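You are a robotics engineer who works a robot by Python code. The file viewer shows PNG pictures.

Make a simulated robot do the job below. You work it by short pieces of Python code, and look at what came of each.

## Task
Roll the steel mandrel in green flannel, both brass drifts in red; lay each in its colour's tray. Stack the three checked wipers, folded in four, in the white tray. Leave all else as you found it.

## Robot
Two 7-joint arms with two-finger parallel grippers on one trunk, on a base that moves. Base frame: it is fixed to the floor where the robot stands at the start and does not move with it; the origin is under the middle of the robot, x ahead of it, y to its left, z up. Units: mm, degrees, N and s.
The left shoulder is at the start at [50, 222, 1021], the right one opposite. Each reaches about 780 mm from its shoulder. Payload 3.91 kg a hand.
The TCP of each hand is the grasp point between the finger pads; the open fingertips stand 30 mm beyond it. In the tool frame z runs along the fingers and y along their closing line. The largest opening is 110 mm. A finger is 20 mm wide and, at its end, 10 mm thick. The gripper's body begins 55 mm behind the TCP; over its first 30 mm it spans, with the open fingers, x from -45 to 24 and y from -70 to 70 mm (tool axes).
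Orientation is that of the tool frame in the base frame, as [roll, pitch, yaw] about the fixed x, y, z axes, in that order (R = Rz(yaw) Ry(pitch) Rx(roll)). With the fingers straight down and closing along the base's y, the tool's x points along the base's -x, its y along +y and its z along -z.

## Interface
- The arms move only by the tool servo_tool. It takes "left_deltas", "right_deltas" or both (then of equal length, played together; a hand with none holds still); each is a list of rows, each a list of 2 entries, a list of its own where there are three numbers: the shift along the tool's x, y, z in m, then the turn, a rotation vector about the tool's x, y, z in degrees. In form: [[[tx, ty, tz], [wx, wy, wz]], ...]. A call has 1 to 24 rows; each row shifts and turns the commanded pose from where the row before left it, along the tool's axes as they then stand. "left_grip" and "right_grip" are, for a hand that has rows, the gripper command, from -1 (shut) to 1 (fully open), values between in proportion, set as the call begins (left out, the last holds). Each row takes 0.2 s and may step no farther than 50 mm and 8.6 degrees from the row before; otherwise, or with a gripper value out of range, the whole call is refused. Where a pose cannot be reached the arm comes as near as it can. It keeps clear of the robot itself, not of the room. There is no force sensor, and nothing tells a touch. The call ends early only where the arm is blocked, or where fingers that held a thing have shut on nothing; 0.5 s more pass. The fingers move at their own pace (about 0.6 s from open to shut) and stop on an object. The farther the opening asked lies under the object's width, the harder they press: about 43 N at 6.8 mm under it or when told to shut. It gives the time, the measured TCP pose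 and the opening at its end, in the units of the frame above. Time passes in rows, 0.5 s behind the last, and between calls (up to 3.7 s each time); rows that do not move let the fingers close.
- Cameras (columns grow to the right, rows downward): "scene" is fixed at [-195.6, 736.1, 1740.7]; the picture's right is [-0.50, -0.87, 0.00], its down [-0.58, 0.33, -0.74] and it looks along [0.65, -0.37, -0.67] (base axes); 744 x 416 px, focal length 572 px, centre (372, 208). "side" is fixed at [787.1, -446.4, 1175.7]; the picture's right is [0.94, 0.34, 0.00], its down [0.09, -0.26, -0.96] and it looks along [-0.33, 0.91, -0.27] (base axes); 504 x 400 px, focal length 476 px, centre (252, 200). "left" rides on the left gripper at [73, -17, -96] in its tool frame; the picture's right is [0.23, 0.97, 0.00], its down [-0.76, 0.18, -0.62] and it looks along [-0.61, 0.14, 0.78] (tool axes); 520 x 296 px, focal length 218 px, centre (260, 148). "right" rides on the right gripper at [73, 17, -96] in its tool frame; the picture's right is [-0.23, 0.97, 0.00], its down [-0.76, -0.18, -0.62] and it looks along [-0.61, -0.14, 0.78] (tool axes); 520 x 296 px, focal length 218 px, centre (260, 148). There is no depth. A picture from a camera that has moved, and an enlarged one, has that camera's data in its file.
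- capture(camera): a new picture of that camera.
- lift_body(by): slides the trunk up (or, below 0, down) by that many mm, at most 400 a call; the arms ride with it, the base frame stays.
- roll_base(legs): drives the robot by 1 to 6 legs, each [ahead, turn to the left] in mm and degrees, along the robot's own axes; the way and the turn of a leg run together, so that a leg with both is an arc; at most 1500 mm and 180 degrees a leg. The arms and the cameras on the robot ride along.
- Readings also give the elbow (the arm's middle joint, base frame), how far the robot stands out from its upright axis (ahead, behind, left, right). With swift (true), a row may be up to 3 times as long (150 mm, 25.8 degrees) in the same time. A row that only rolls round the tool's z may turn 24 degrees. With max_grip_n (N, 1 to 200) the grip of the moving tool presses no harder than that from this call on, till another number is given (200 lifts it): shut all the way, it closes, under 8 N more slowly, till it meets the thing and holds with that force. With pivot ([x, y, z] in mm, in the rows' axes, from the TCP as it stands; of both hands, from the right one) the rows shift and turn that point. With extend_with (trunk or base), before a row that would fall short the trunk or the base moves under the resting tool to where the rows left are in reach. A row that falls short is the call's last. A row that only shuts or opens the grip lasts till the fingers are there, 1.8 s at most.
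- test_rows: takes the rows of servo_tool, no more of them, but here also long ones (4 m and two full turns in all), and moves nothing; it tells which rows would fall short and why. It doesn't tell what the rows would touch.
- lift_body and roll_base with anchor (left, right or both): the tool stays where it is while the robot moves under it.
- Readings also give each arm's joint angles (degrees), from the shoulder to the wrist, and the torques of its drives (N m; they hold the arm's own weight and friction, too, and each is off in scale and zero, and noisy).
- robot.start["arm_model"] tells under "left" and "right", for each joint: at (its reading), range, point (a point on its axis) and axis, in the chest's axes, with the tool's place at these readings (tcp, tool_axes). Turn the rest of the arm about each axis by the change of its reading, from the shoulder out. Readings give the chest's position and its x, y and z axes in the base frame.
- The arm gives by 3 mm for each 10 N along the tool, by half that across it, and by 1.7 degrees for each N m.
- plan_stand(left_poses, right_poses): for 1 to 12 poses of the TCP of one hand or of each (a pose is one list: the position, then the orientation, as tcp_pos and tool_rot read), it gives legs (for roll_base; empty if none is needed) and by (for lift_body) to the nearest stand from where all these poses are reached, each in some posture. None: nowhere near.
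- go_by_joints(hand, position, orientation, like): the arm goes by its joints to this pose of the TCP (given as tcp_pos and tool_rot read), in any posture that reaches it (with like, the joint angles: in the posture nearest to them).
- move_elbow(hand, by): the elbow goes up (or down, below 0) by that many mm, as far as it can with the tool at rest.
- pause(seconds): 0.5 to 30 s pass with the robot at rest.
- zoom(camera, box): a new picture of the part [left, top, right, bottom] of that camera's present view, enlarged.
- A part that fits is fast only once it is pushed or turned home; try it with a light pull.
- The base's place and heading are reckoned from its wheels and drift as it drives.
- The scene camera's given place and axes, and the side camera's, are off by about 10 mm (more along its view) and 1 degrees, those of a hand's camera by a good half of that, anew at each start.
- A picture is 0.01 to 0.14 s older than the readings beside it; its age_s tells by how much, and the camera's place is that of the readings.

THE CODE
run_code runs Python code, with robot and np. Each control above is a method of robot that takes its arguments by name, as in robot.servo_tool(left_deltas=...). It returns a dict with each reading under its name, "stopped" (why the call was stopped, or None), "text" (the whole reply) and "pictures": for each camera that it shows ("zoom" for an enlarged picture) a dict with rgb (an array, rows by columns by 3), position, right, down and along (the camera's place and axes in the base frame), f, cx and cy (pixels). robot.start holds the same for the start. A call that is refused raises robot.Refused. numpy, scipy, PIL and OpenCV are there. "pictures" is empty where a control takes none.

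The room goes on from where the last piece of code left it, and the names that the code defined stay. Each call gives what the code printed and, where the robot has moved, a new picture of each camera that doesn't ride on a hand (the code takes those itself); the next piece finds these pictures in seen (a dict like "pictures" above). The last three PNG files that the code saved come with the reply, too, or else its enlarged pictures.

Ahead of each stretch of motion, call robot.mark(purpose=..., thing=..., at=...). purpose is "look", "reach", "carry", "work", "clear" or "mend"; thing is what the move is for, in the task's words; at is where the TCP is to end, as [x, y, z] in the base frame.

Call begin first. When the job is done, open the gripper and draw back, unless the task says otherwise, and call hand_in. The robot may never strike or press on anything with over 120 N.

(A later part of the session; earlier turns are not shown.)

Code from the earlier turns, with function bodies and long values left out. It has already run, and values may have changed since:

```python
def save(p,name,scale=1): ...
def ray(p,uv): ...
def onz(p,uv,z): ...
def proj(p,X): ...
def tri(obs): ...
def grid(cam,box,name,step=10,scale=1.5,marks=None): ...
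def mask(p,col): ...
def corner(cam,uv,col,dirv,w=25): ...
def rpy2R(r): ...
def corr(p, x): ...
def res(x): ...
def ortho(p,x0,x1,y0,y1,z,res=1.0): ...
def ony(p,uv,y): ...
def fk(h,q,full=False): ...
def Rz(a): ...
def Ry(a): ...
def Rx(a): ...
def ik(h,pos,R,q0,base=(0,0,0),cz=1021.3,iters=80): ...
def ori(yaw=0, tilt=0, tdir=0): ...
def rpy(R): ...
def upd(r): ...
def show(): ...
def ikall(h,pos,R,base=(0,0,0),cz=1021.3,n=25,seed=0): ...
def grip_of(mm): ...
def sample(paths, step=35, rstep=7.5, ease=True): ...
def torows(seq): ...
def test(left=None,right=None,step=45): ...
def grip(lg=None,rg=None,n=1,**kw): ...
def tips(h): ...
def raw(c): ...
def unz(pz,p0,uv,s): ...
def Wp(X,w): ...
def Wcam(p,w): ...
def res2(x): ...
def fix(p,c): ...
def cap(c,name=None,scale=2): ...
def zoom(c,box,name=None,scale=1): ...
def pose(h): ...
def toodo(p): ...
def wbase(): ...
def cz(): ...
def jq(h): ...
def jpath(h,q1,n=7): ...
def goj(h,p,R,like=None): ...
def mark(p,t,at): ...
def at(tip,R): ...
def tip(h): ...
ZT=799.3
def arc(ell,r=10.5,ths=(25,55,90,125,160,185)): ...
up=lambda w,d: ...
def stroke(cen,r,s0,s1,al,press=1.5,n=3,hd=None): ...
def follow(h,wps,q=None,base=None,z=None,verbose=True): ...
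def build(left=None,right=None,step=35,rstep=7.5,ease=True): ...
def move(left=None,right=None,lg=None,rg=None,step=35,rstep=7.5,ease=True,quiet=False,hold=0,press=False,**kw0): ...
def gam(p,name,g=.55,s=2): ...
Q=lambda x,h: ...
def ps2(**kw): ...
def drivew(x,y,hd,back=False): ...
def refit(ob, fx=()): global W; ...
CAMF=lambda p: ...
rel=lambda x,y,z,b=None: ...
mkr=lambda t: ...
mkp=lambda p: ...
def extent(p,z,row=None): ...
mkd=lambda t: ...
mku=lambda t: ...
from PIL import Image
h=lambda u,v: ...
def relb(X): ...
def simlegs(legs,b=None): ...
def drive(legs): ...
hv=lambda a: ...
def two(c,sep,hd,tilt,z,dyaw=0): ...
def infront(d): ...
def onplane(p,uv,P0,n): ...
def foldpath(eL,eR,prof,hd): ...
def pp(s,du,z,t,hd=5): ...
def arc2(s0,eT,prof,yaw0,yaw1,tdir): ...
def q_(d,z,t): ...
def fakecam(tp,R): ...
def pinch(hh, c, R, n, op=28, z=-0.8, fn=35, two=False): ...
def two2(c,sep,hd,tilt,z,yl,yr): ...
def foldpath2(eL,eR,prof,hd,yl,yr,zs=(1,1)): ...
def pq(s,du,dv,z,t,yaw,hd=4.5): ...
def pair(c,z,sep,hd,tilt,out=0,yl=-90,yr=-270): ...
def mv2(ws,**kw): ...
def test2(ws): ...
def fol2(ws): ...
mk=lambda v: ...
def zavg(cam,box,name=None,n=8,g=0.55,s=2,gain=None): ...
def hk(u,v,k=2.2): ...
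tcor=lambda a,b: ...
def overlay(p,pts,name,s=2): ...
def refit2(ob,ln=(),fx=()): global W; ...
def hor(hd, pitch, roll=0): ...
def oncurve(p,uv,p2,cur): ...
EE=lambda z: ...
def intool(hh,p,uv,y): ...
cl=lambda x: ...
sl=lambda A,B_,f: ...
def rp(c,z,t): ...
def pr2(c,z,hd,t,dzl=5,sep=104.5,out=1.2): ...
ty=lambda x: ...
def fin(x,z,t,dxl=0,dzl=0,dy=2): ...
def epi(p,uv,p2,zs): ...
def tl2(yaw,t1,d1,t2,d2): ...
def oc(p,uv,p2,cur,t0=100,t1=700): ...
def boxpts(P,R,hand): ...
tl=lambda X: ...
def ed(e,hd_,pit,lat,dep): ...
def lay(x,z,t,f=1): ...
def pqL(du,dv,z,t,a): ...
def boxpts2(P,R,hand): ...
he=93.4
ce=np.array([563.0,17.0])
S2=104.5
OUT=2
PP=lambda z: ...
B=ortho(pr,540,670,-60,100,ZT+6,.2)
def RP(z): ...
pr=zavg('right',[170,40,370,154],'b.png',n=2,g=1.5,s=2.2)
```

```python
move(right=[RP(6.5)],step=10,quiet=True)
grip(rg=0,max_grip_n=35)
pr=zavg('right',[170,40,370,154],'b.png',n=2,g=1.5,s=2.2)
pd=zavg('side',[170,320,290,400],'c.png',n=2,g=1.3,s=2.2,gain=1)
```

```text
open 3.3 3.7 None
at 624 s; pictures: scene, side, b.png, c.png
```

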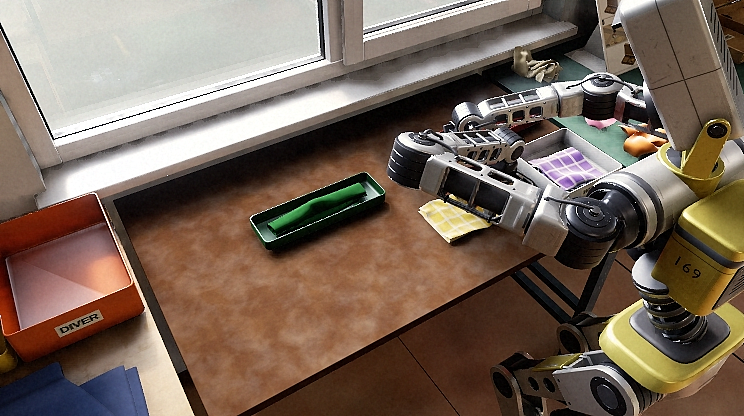

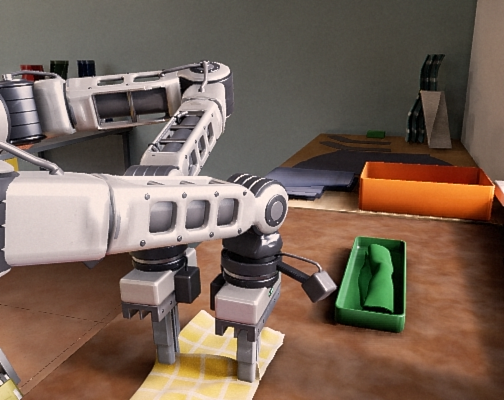

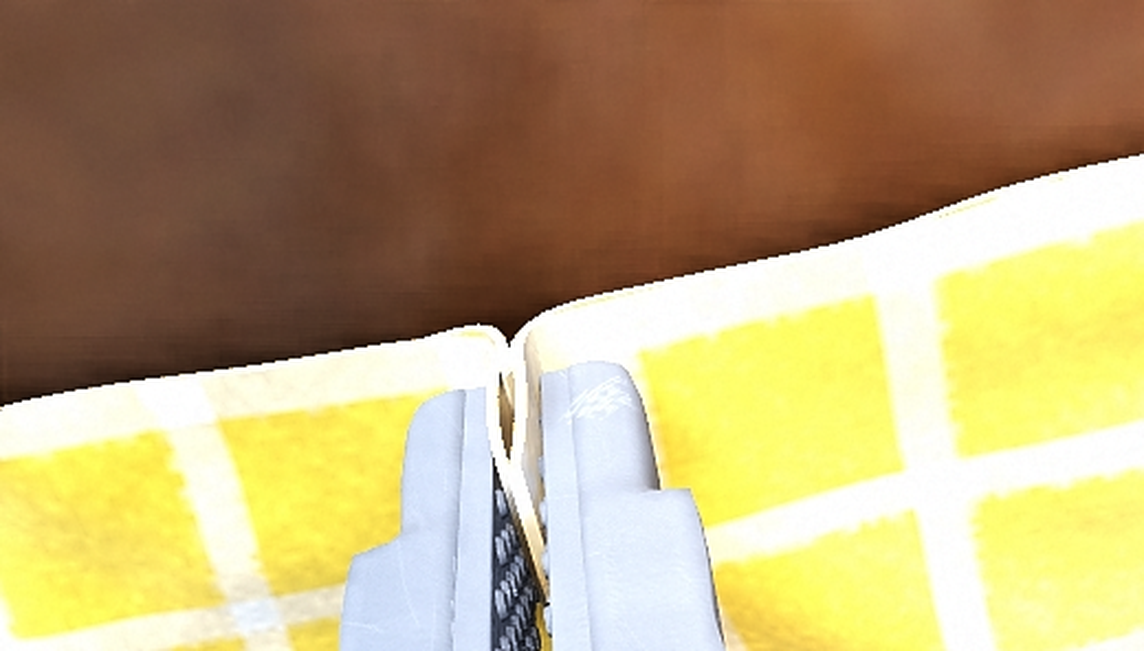

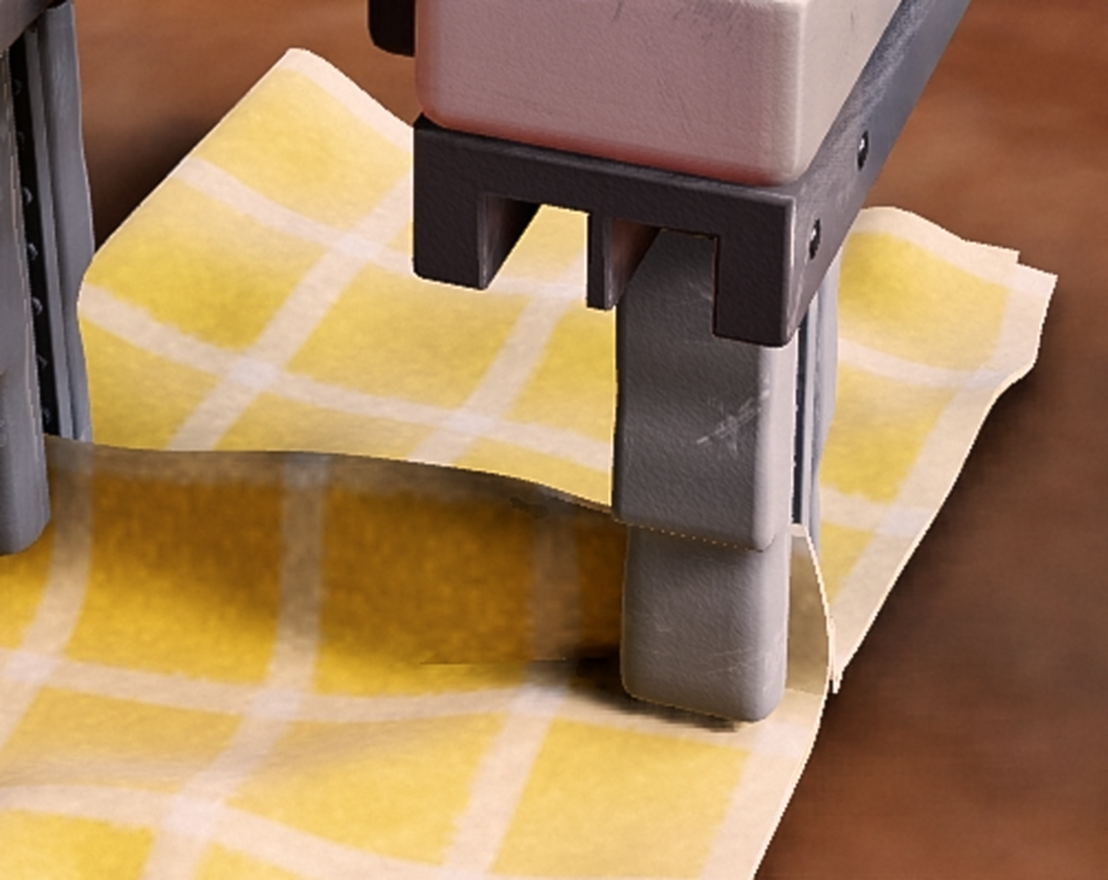

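```python
cm=(tip('left')+tip('right'))[:2]/2;d_=tip('right')-tip('left');print(cm,d_,np.degrees(np.arctan2(d_[1],d_[0])))
he=94;SP=102;OU=2.2
P2=lambda c,z,h_,t,dzl=6:pr2(c,z,h_,t,dzl=dzl,sep=SP,out=OU)
WW=[P2(cm,60,he,0),P2(cm+[8,-12],150,he-6,3)]
mark('work','yellow checked wiper',[622,4,950])
move(left=[w[0] for w in WW],right=[w[1] for w in WW],step=18)
pl=zavg('left',[130,0,400,154],'a.png',n=2,g=0.8,s=2.2);pr=zavg('right',[130,0,400,154],'b.png',n=2,g=1.3,s=2.2)
pd=zavg('side',[110,230,330,400],'c.png',n=2,g=1.0,s=2.2)
```

```text
[563.22  17.98] [104.64   8.02  -5.41] 4.383508515909335
left tip [520.47   7.95 955.46] err [0.31 0.14 0.16] rot err 0.3 open 3.3 q [ 113.   31. -100.  114.  106.  -86.   76.] el [391.0, 259.0, 1201.0]
right tip [621.58   4.44 948.55] err [-0.65  0.41 -0.74] rot err 0.3 open 3.5 q [ 99.  -4. -90.  62. -79.  92.  70.] el [441.0, -281.0, 1147.0]
at 629 s; pictures: scene, side, a.png, b.png, c.png
```

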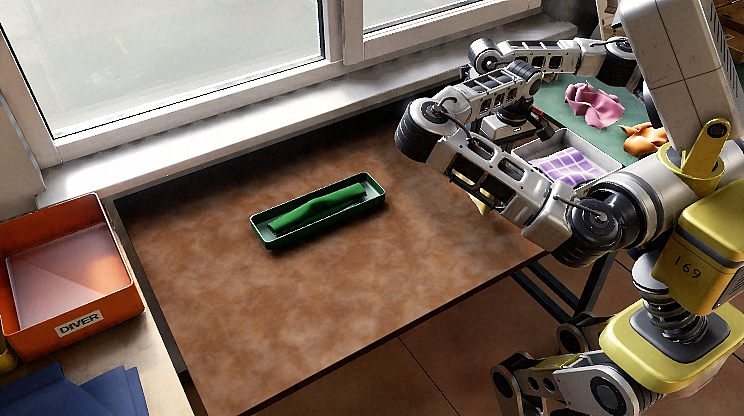

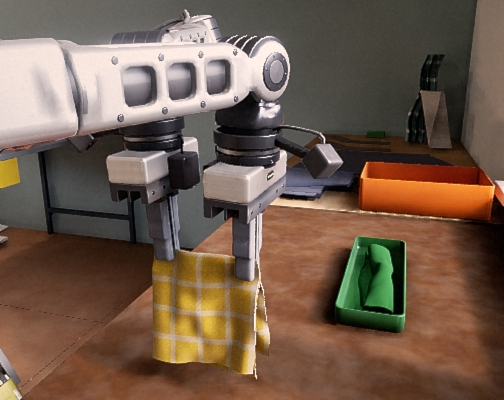

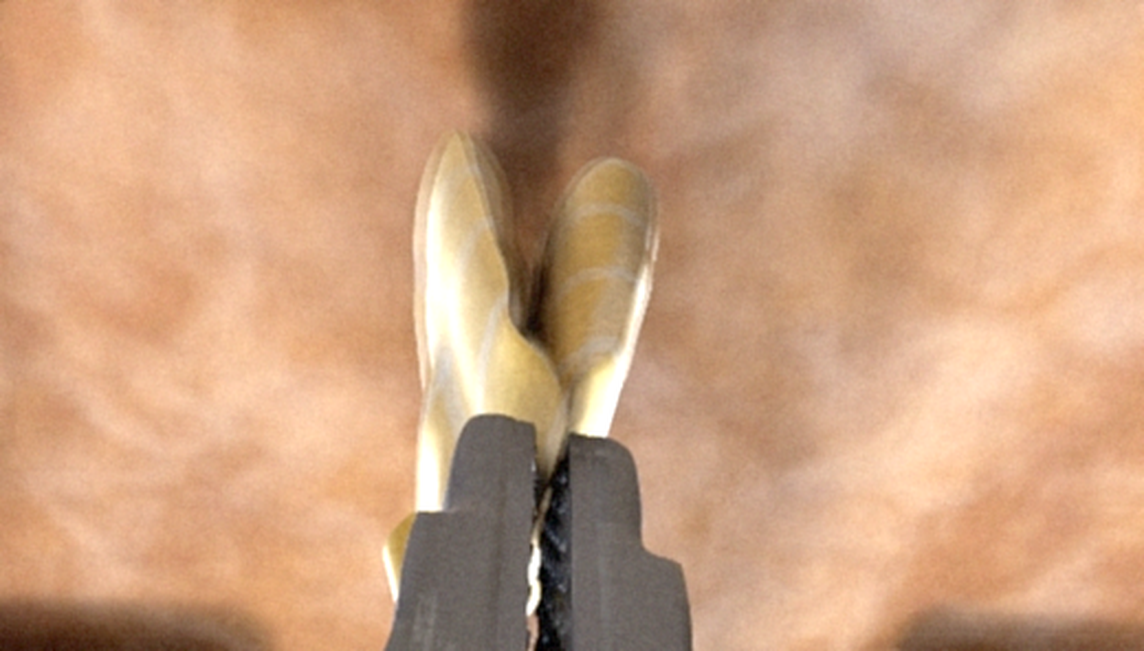

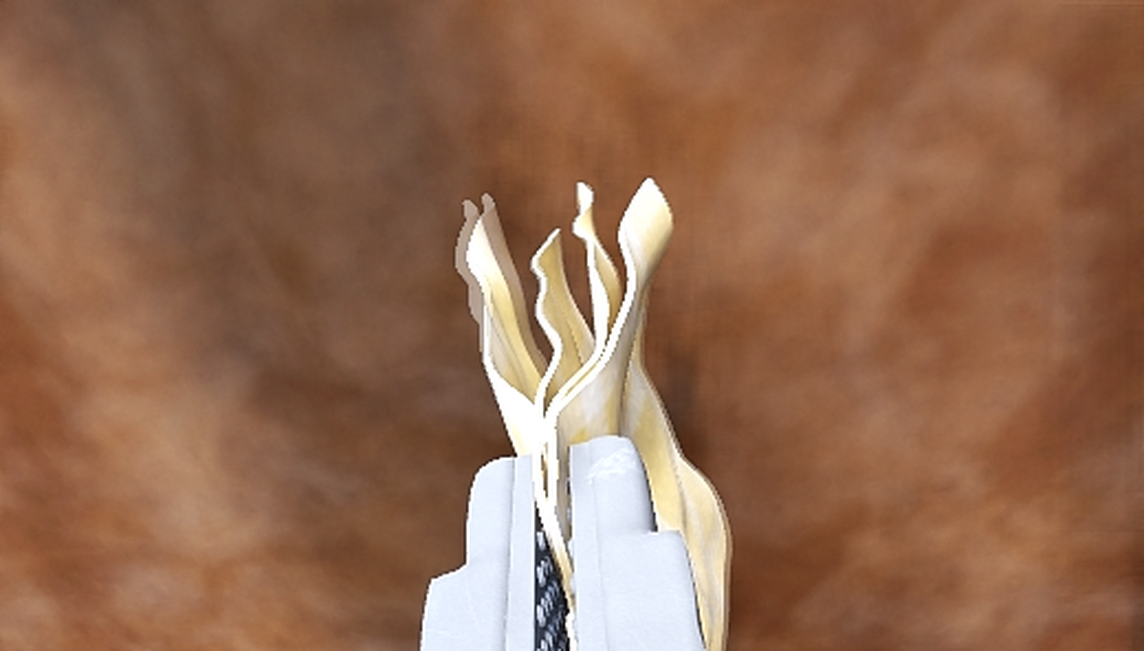

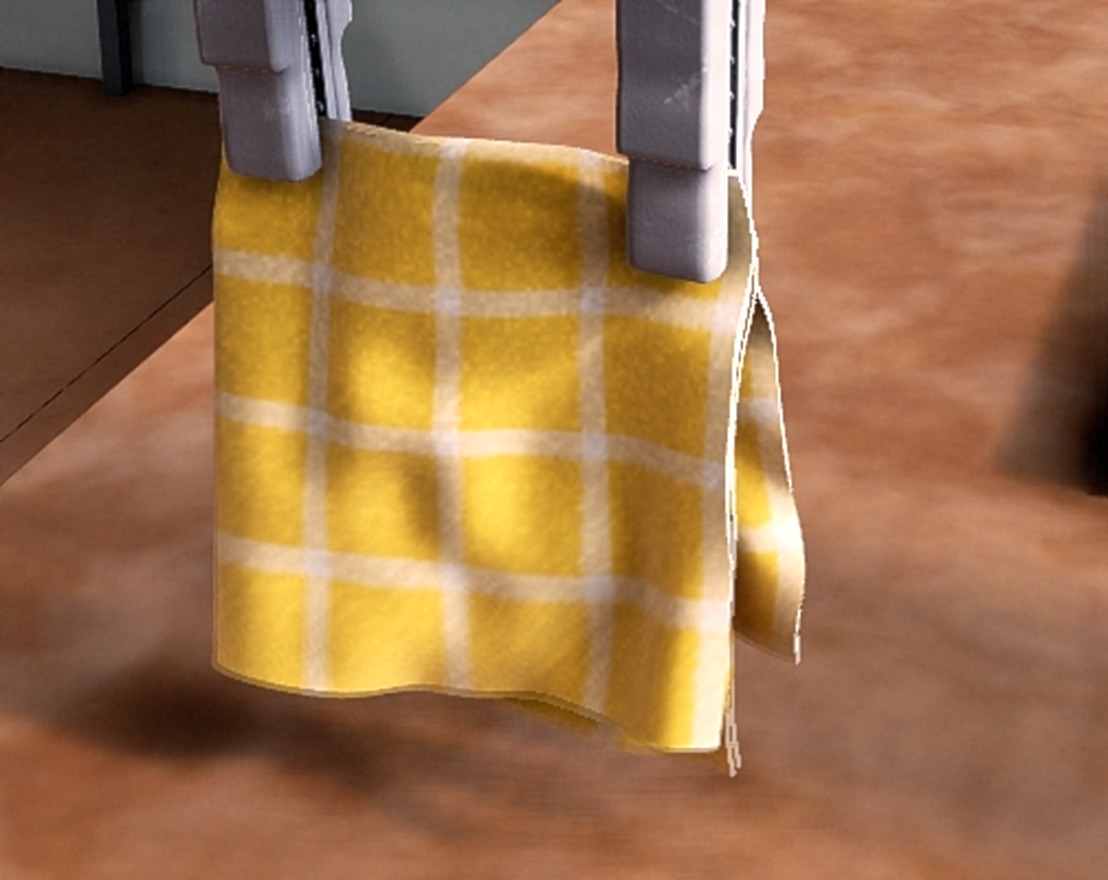

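```python
WW=[P2((612,-100),180,56,11),P2((668,-205),182,20,19),P2(ty(704),174,2,24),P2(ty(710),155,2,24)]
WL=[w[0] for w in WW];WR=[w[1] for w in WW]
test(left=WL,right=WR)
follow('left',WL);follow('right',WR)
```

```text
every row is in reach
   [ 566.  -76. 1015.] [114.  11. -98.  95. 104. -91.  45.] 0.0 [ 464.  177. 1218.]
   [ 641. -159. 1016.] [110.  -5. -98.  71.  93. -86.   3.] 0.0 [ 473.   95. 1200.]
   [ 690. -211. 1007.] [105. -15. -98.  53.  88. -78. -22.] 0.0 [ 471.   45. 1175.]
   [ 696. -211.  988.] [103. -15. -99.  52.  86. -77. -22.] 0.0 [ 473.   43. 1164.]
   [ 652. -134. 1009.] [101.  25. -88.  85. -80.  86.  97.] 0.0 [ 490. -413. 1154.]
   [ 677. -257. 1010.] [102.  46. -90.  97. -89.  81. 124.] 0.0 [ 439. -505. 1148.]
   [ 694. -315. 1001.] [101.  52. -92.  99. -98.  78. 138.] 0.1 [ 416. -531. 1141.]
   [ 700. -315.  982.] [  99.   52.  -93.   98. -100.   76.  138.] 0.0 [ 419. -529. 1133.]
at 629 s; pictures: scene, side
```

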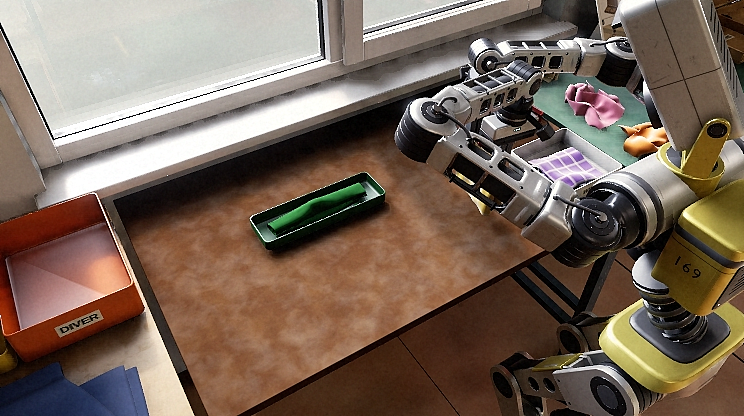

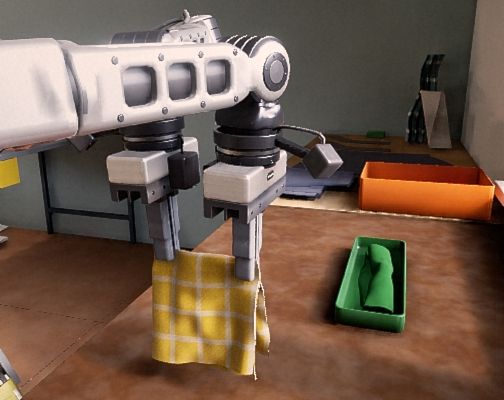

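```python
mark('carry','yellow checked wiper',[510,-318,836])
move(left=WL,right=WR,step=22,rstep=6)
pl=cap('left','a.png',2.2);pr=cap('right','b.png',2.2)
ps=zavg('scene',[470,80,630,210],'c.png',n=3,g=0.8,s=1.6)
```

```text
left tip [ 708.26 -212.18  961.23] err [-0.   -0.39  0.91] rot err 0.1 open 3.3 q [103. -15. -99.  52.  86. -77. -22.] el [421.0, 27.0, 1164.0]
right tip [ 711.4  -314.29  952.82] err [-0.37 -0.7  -1.49] rot err 0.3 open 3.3 q [102.  52. -97.  98. -98.  74. 138.] el [347.0, -542.0, 1142.0]
at 634 s; pictures: scene, side, a.png, b.png, c.png
```

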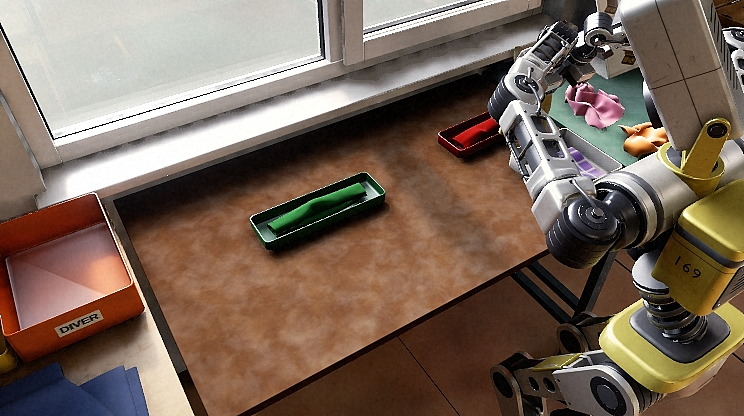

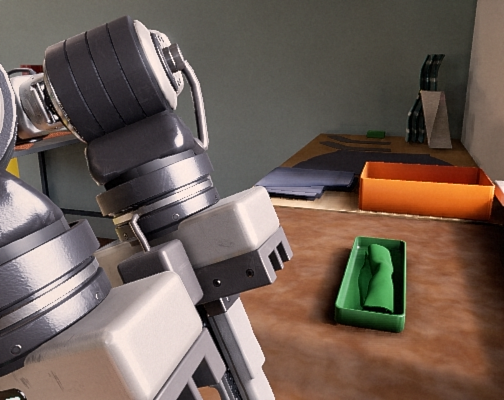

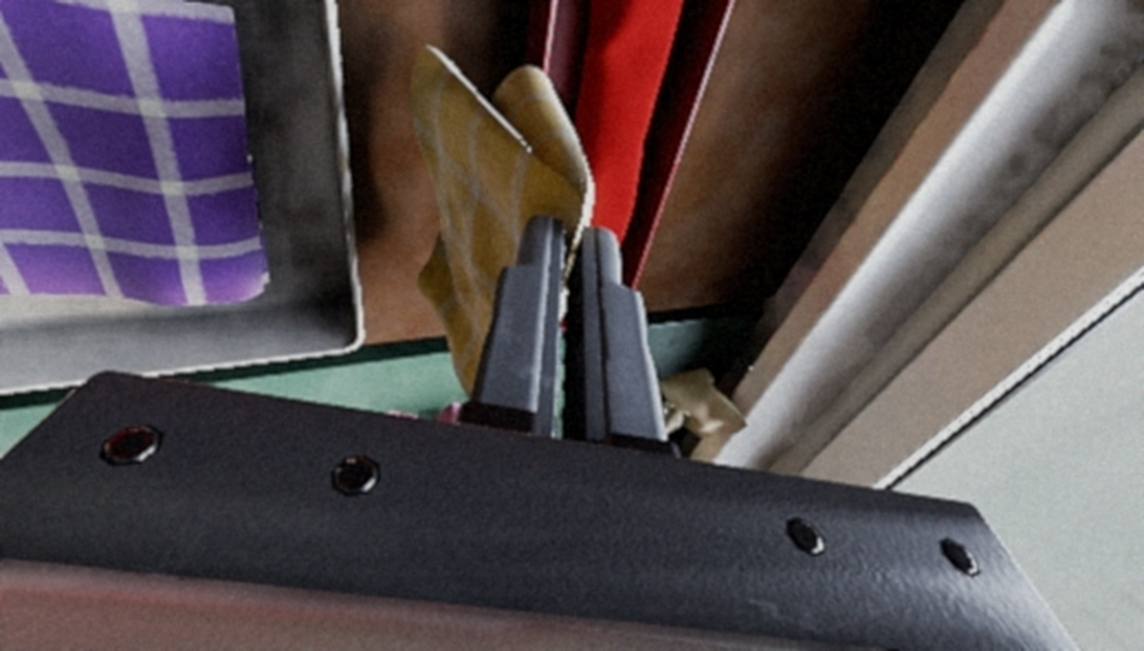

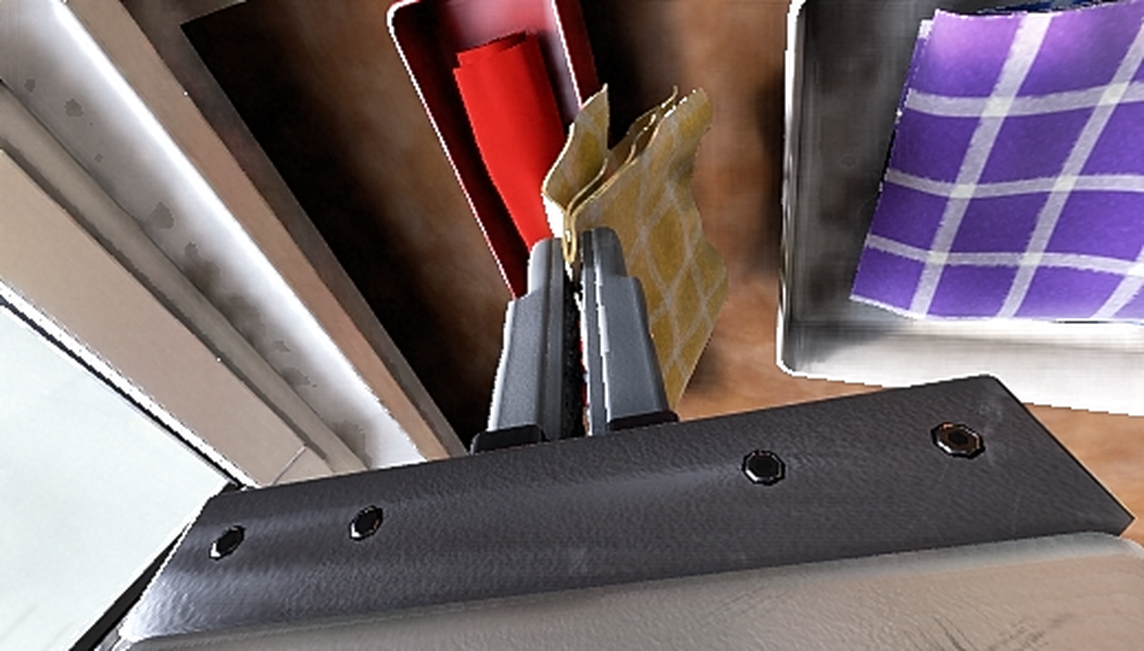

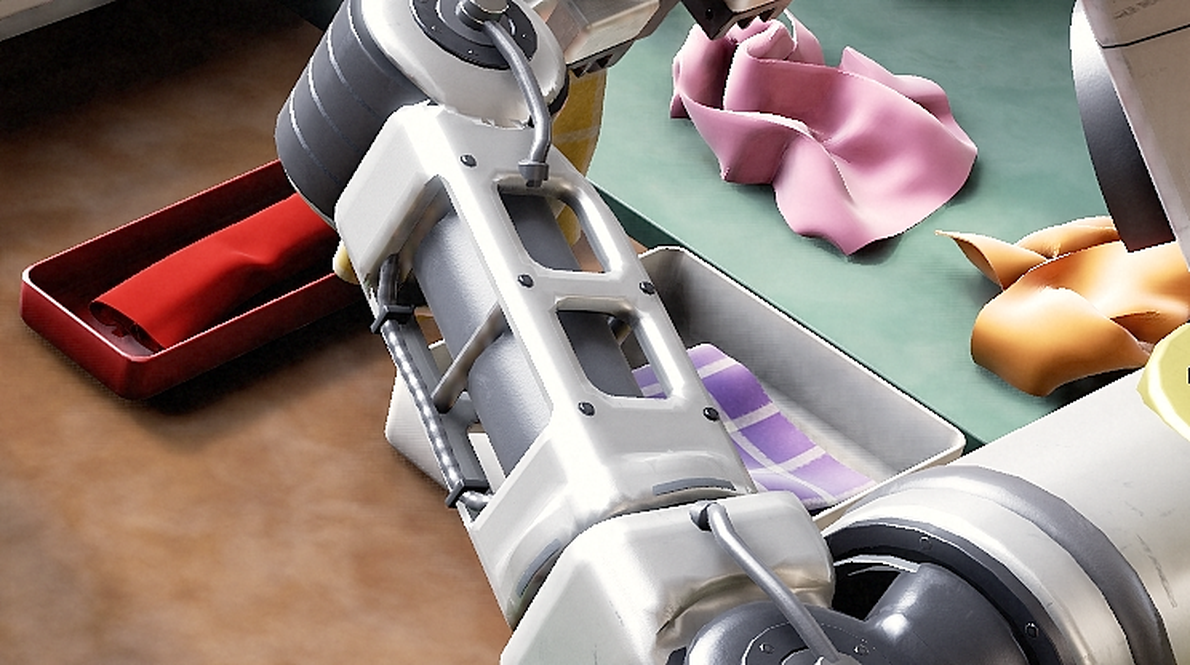

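```python
for a,b in [((158,103),(938,258)),((172,188),(965,190)),((181,252),(1000,103)),((28,90),(1040,258)),((70,176),(1075,186)),((95,243),(1110,97)),((236,8),(850,297)),((268,285),(938,12))]:
    X,e=tri([(pl,hk(*a)),(pr,hk(*b))]);print(X.round(1),round(X[2]-ZT,1),e)
print([onz(pl,hk(*x),847).round(0) for x in [(338,20),(350,200),(362,335),(200,372)]],[onz(pr,hk(*x),847).round(0) for x in [(790,20),(783,200),(780,360),(1100,408)]])
```

```text
[ 592.  -235.5  824.1] 24.8 [1.4, 1.4]
[ 590.2 -271.5  825. ] 25.7 [0.1, 0.1]
[ 587.3 -306.5  822.6] 23.3 [1.2, 1.2]
[ 554.6 -236.9  821.7] 22.4 [1.4, 1.4]
[ 555.3 -271.1  820.2] 20.9 [1.6, 1.6]
[ 555.4 -304.7  817.9] 18.6 [0.5, 0.5]
[ 622.8 -199.2  814.5] 15.2 [0.9, 0.9]
[ 616.2 -337.4  811.2] 11.9 [1.5, 1.5]
[array([ 657., -189.,  847.]), array([ 659., -261.,  847.]), array([ 663., -348.,  847.]), array([ 585., -365.,  847.])] [array([ 664., -349.,  847.]), array([ 660., -278.,  847.]), array([ 654., -174.,  847.]), array([ 514., -172.,  847.])]
at 634 s; pictures: none, as the robot has not moved
```

```python
def F2(x,z,t,dxl=0,dzl=0,dy=0):
    a,b=pair((x,ty(x)[1]+dy),z,SP,2,t,OU);return (a[0]+[dxl,0,dzl],a[1]),b
WW=[P2(ty(x),z,2,t) for x,z,t in ((682,139,23),(645,125,21),(600,106,19),(564,84,18),(537,61,18))]
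move(left=[w[0] for w in WW],right=[w[1] for w in WW],step=16)
pl=cap('left','a.png',2.2);pr=cap('right','b.png',2.2)
ps=zavg('scene',[490,100,630,210],'c.png',n=3,g=0.8,s=1.6)
```

```text
left tip [ 535.38 -217.8   866.29] err [ 0.16 -0.06 -0.01] rot err 0.1 open 3.3 q [ 101.  -11. -104.   92.   82.  -75.   14.] el [431.0, 50.0, 1152.0]
right tip [ 538.46 -319.92  861.56] err [-0.21 -0.17  1.29] rot err 0.2 open 3.3 q [  96.   71. -104.  135. -110.   73.  158.] el [269.0, -596.0, 1110.0]
at 639 s; pictures: scene, side, a.png, b.png, c.png
```

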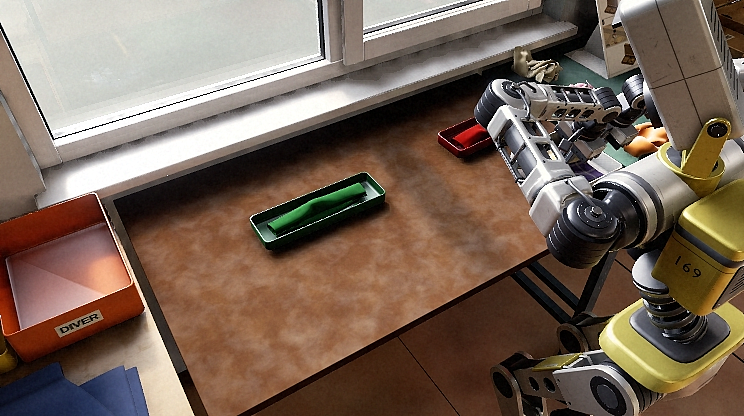

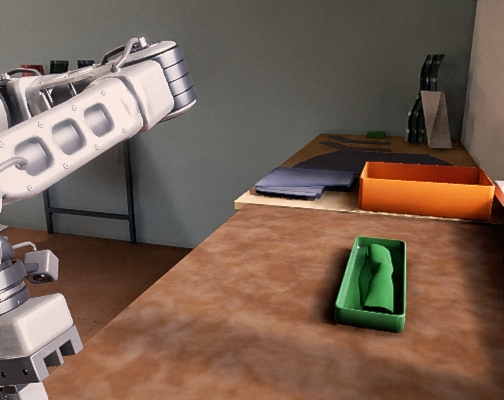

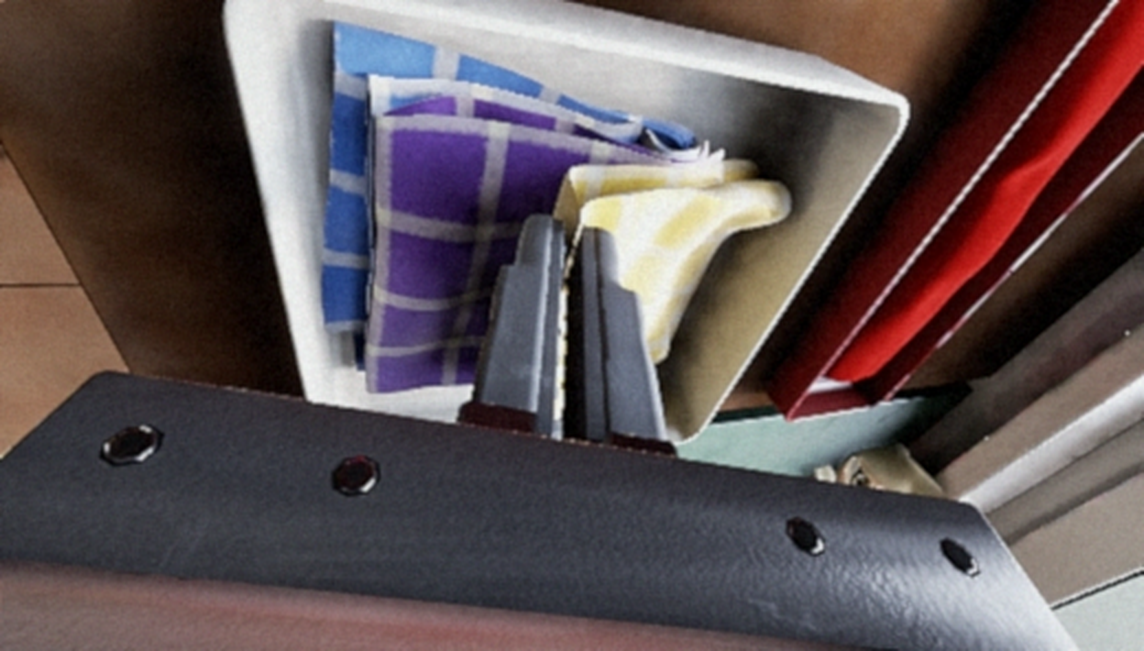

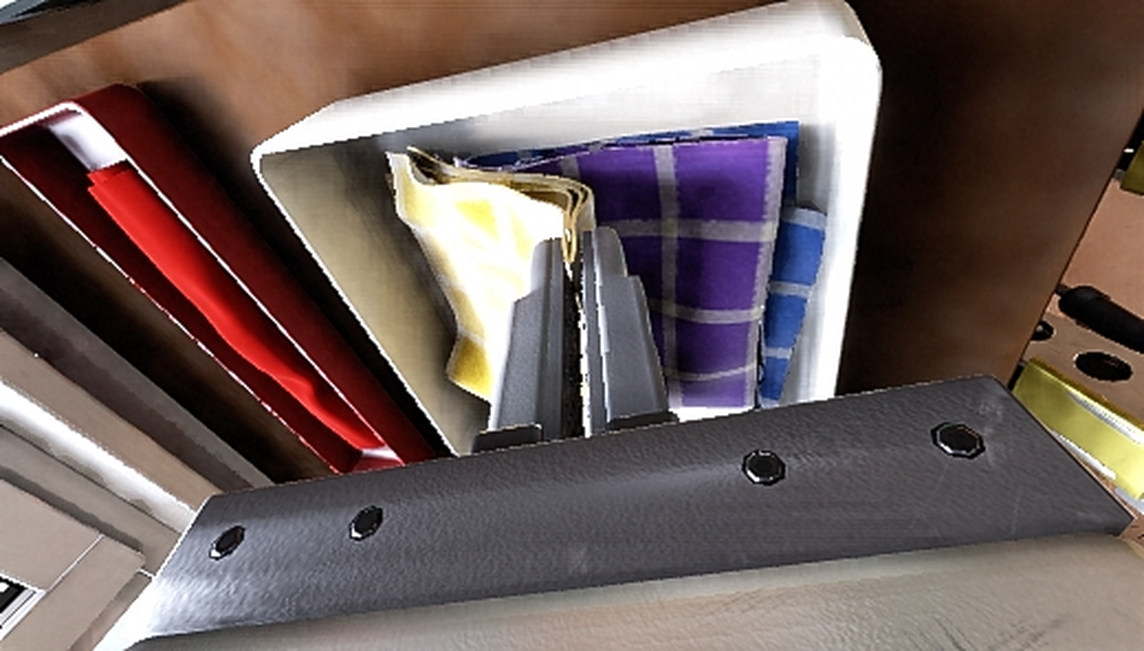

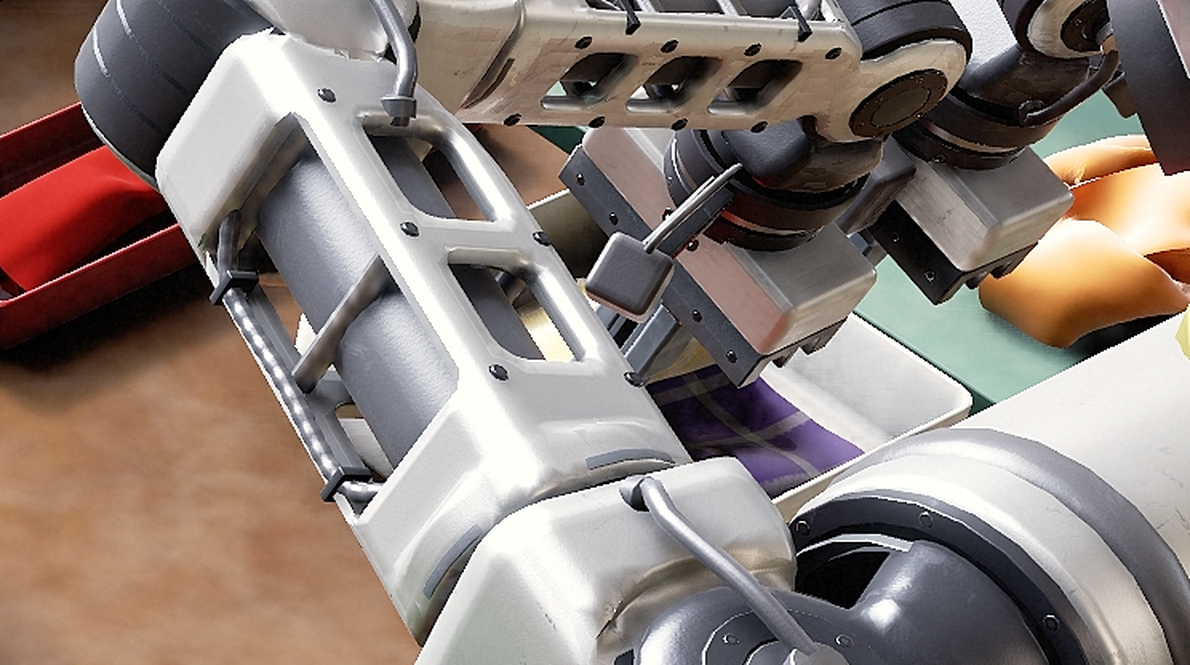

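```python
for a,b in [((384,218),(750,372)),((378,295),(757,317)),((373,349),(770,236)),((488,236),(672,382)),((474,306),(670,312)),((376,118),(752,408)),((368,392),(784,138))]:
    X,e=tri([(pl,hk(*a)),(pr,hk(*b))]);print(X.round(1),round(X[2]-ZT,1),e)
WW=[F2(520,48,16,-2,4),F2(508,35,13,-5,1)]
W2=[F2(501,38,8,-5,1),F2(493,41,4,-3,1),F2(491,58,4,-2,1),F2(500,92,4)]
test(left=[w[0] for w in WW+W2],right=[w[1] for w in WW+W2])
follow('right',[w[1] for w in WW+W2]);
```

```text
[ 487.6 -236.1  823.2] 23.9 [0.3, 0.3]
[ 486.1 -268.9  824. ] 24.7 [0.0, 0.0]
[ 484.  -302.6  819.3] 20.0 [0.3, 0.3]
[ 520.6 -234.7  831.9] 32.6 [0.8, 0.8]
[ 520.7 -271.4  826.4] 27.1 [1.5, 1.5]
[ 485.3 -205.   818.2] 18.9 [0.0, 0.0]
[ 481.9 -335.4  815.4] 16.1 [0.1, 0.1]
every row is in reach
   [ 514. -322.  876.] [  94.   72. -105.  137. -112.   73.  159.] 0.0 [ 337. -587. 1105.]
   [ 503. -322.  864.] [  92.   71. -106.  136. -111.   73.  159.] 0.0 [ 338. -587. 1102.]
   [ 499. -322.  867.] [  94.   70. -106.  134. -104.   75.  156.] 0.1 [ 344. -584. 1105.]
   [ 493. -322.  870.] [  95.   69. -105.  133.  -99.   77.  155.] 0.0 [ 347. -582. 1107.]
   [ 491. -323.  887.] [  97.   70. -104.  134.  -96.   79.  155.] 0.0 [ 344. -584. 1113.]
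   [ 500. -322.  921.] [ 102.   69. -101.  132.  -90.   83.  153.] 0.1 [ 346. -582. 1124.]
at 640 s; pictures: scene, side
```

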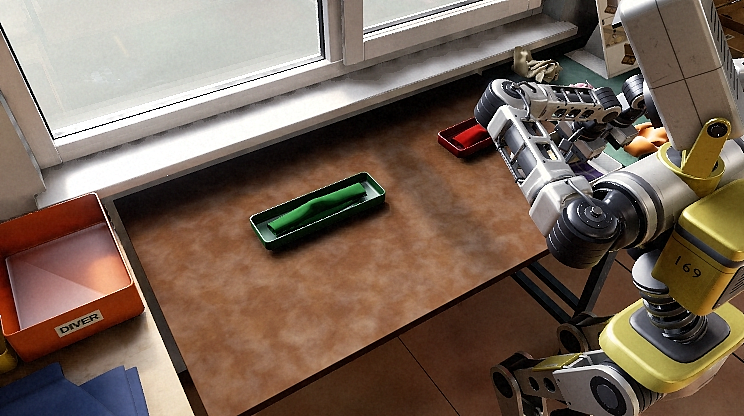

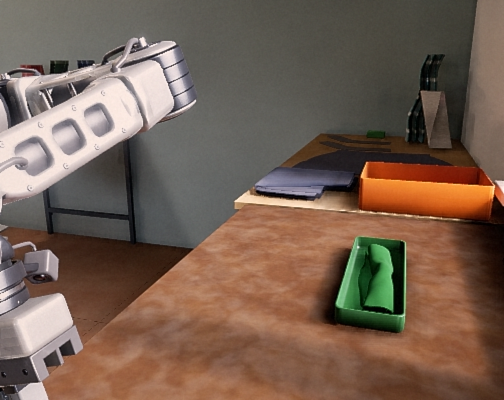

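```python
WW=[F2(521,50,16,-2,7),F2(508,38,13,-5,5)]
move(left=[w[0] for w in WW],right=[w[1] for w in WW],step=12)
pl=zavg('left',[110,0,400,165],'a.png',n=2,g=0.8,s=2.2);pr=zavg('right',[130,20,420,185],'b.png',n=2,g=1.0,s=2.2)
```

```text
left tip [ 501.97 -218.67  841.87] err [ 0.85  0.22 -0.41] rot err 0.3 open 3.3 q [  98.  -11. -105.   94.   84.  -74.   16.] el [432.0, 48.0, 1139.0]
right tip [ 510.21 -320.93  836.9 ] err [ 0.38 -0.12 -0.41] rot err 0.2 open 3.3 q [  93.   71. -106.  137. -111.   73.  158.] el [265.0, -597.0, 1102.0]
at 642 s; pictures: scene, side, a.png, b.png
```

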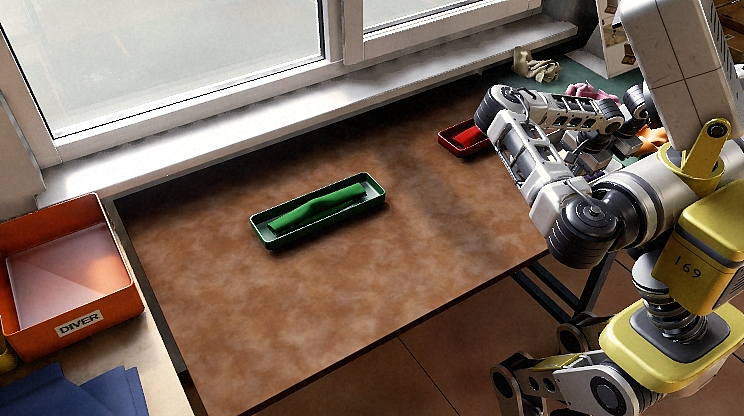

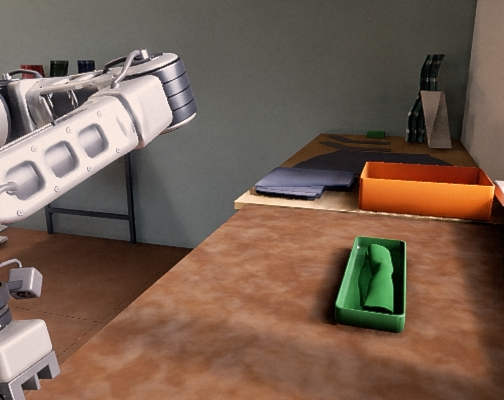

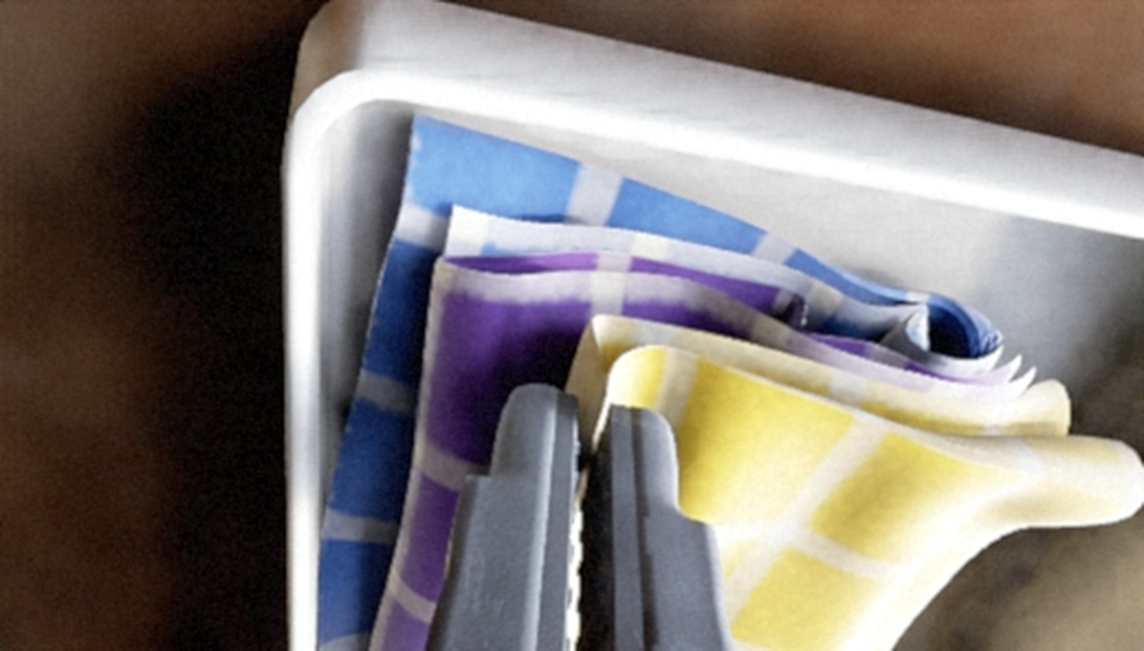

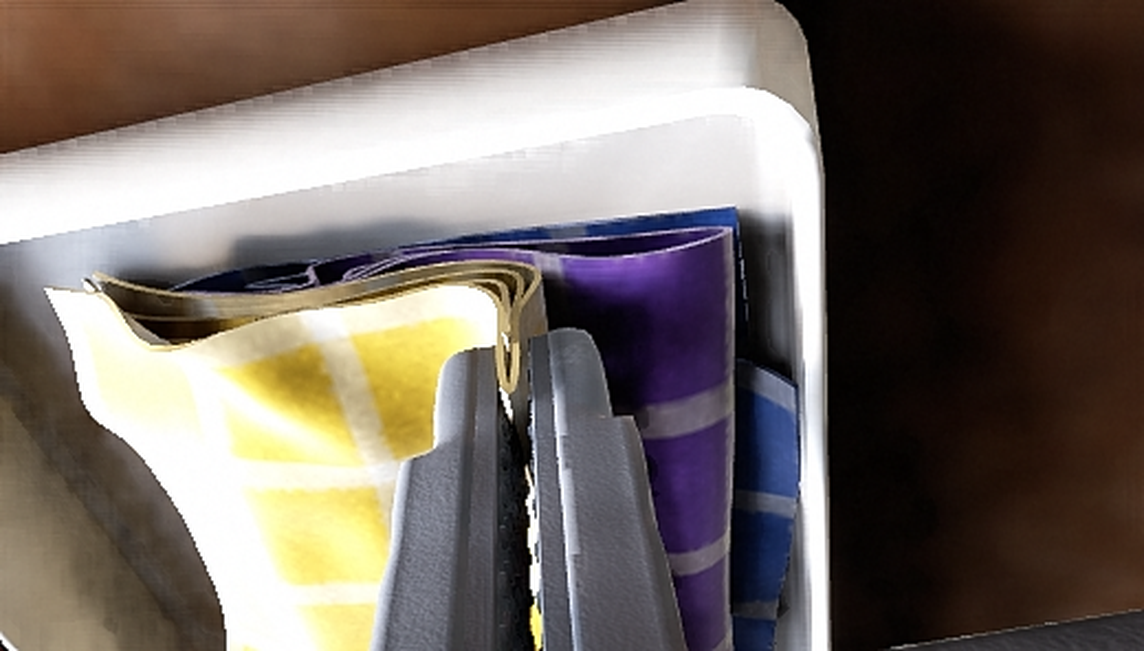

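```python
mark('clear','yellow checked wiper',[502,-321,890])
grip(14,14,max_grip_n=200)
W2=[F2(501,39,8,-5,4),F2(493.5,41,4,-3,3),F2(491.5,58,4,-2,2),F2(500,88,4)]
move(left=[w[0] for w in W2],right=[w[1] for w in W2],step=12)
pl=zavg('left',[130,20,420,185],'a.png',n=2,g=0.8,s=2.2);pr=zavg('right',[110,20,400,185],'b.png',n=2,g=1.0,s=2.2)
```

```text
open 14.3 14.3 None
left tip [ 498.13 -219.03  888.2 ] err [-0.19 -0.04  0.9 ] rot err 0.3 open 14.3 q [ 99.  -9. -97.  89.  95. -80.   7.] el [433.0, 58.0, 1146.0]
right tip [ 501.5  -320.82  887.29] err [-0.28  0.26 -0.  ] rot err 0.2 open 14.3 q [ 99.  69. -99. 132. -91.  84. 153.] el [275.0, -593.0, 1118.0]
at 644 s; pictures: scene, side, a.png, b.png
```

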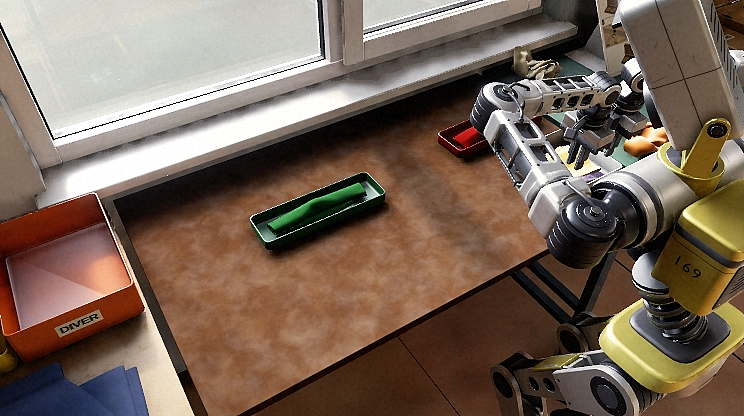

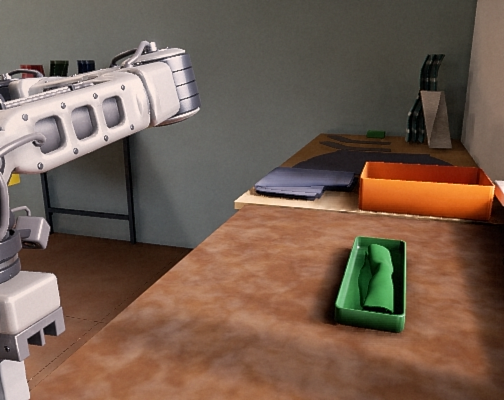

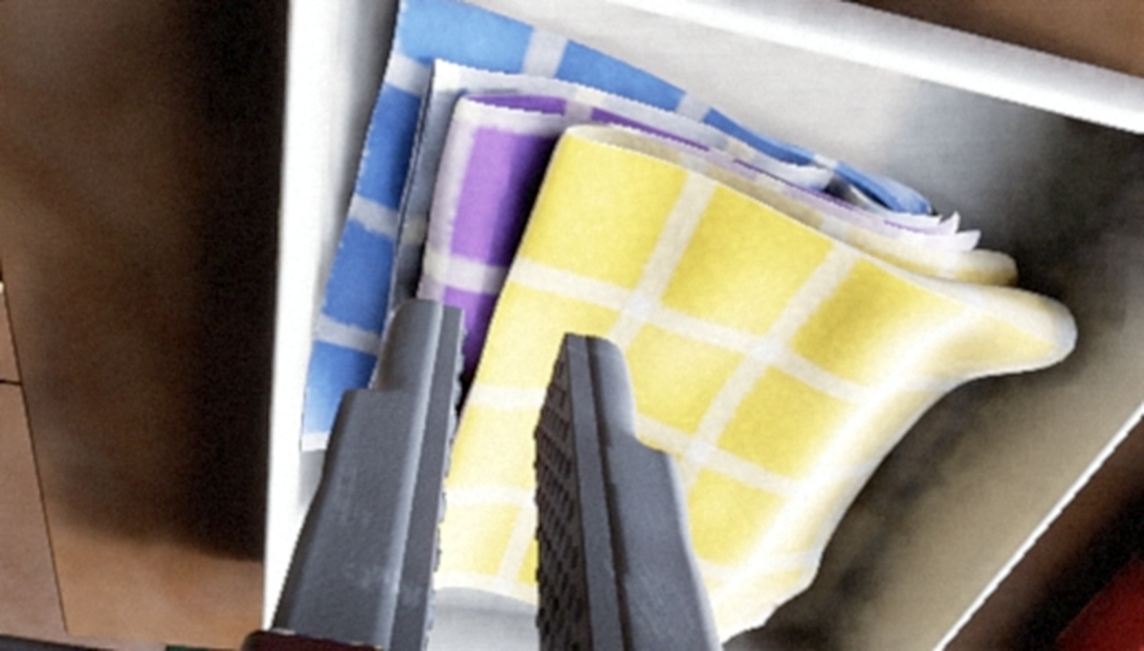

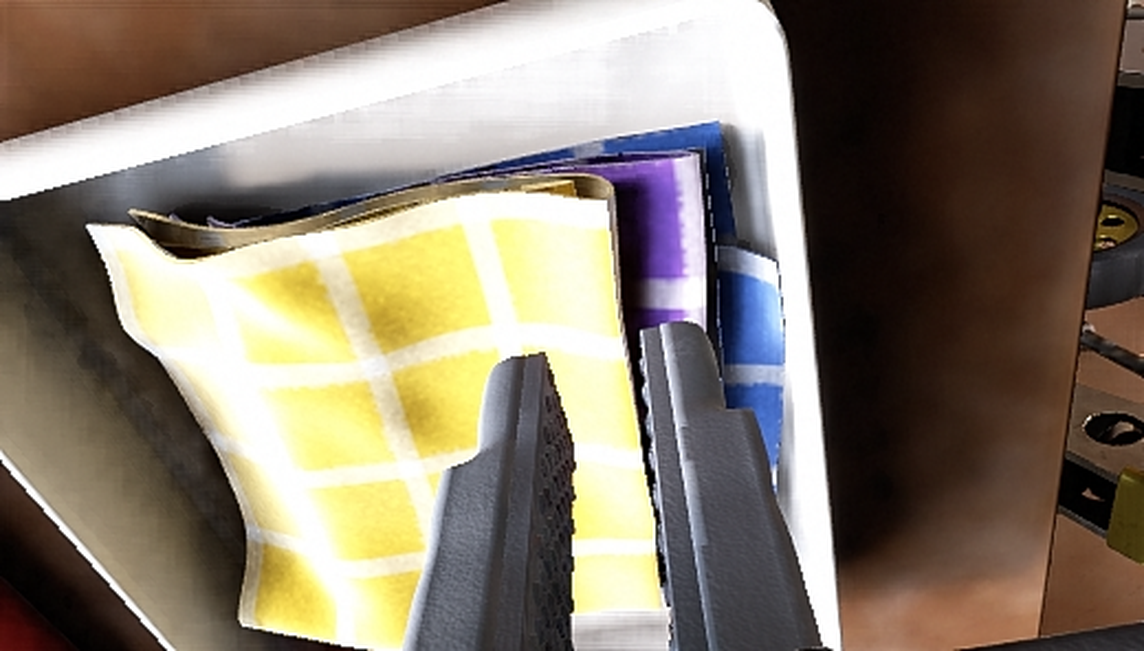

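```python
pts=[((567,132),(668,625),'spine L'),((515,268),(655,548),'spine1'),((470,395),(640,460),'spine2'),((447,495),(625,348),'spine3'),((436,588),(608,203),'spine R'),
((640,305),(445,552),'a1'),((600,405),(428,465),'a2'),((527,500),(505,333),'a3'),((762,352),(335,572),'b1'),((710,455),(410,470),'b2'),((1076,335),(242,625),'far L'),((812,575),(128,333),'far hump'),((715,645),(88,225),'far R')]
for a,b,nm in pts:
    X,e=tri([(pl,hk(*a)),(pr,hk(*b))]);print(nm,X.round(1),round(X[2]-ZT,1),e)
plf=cap('left');prf=cap('right')
A=ortho(plf,450,680,-380,-150,ZT+32,.4);B=ortho(prf,450,680,-380,-150,ZT+32,.4)
im=Image.new('RGB',(A.width*2,A.height));im.paste(A,(0,0));im.paste(B,(A.width,0));im.save('c.png')
```

```text
spine L [ 507.6 -196.1  831.4] 32.1 [0.9, 0.9]
spine1 [ 506.4 -227.5  828.7] 29.4 [0.2, 0.2]
spine2 [ 504.9 -261.7  830.2] 30.9 [0.4, 0.4]
spine3 [ 504.8 -295.3  829.4] 30.1 [1.1, 1.1]
spine R [ 505.8 -330.8  830.3] 31.0 [4.5, 4.5]
a1 [ 553.9 -235.1  825.1] 25.8 [14.7, 14.7]
a2 [ 552.2 -265.7  822.9] 23.6 [12.2, 12.2]
a3 [ 531.9 -299.8  821. ] 21.7 [1.7, 1.7]
b1 [ 586.3 -238.6  830.5] 31.2 [14.6, 14.6]
b2 [ 569.6 -266.4  829.2] 29.9 [1.3, 1.3]
far L [ 645.1 -212.3  829.1] 29.8 [0.6, 0.6]
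far hump [ 631.7 -313.9  817.8] 18.5 [0.7, 0.7]
far R [ 613.  -346.   827.3] 28.0 [4.7, 4.7]
at 644 s; pictures: c.png
```

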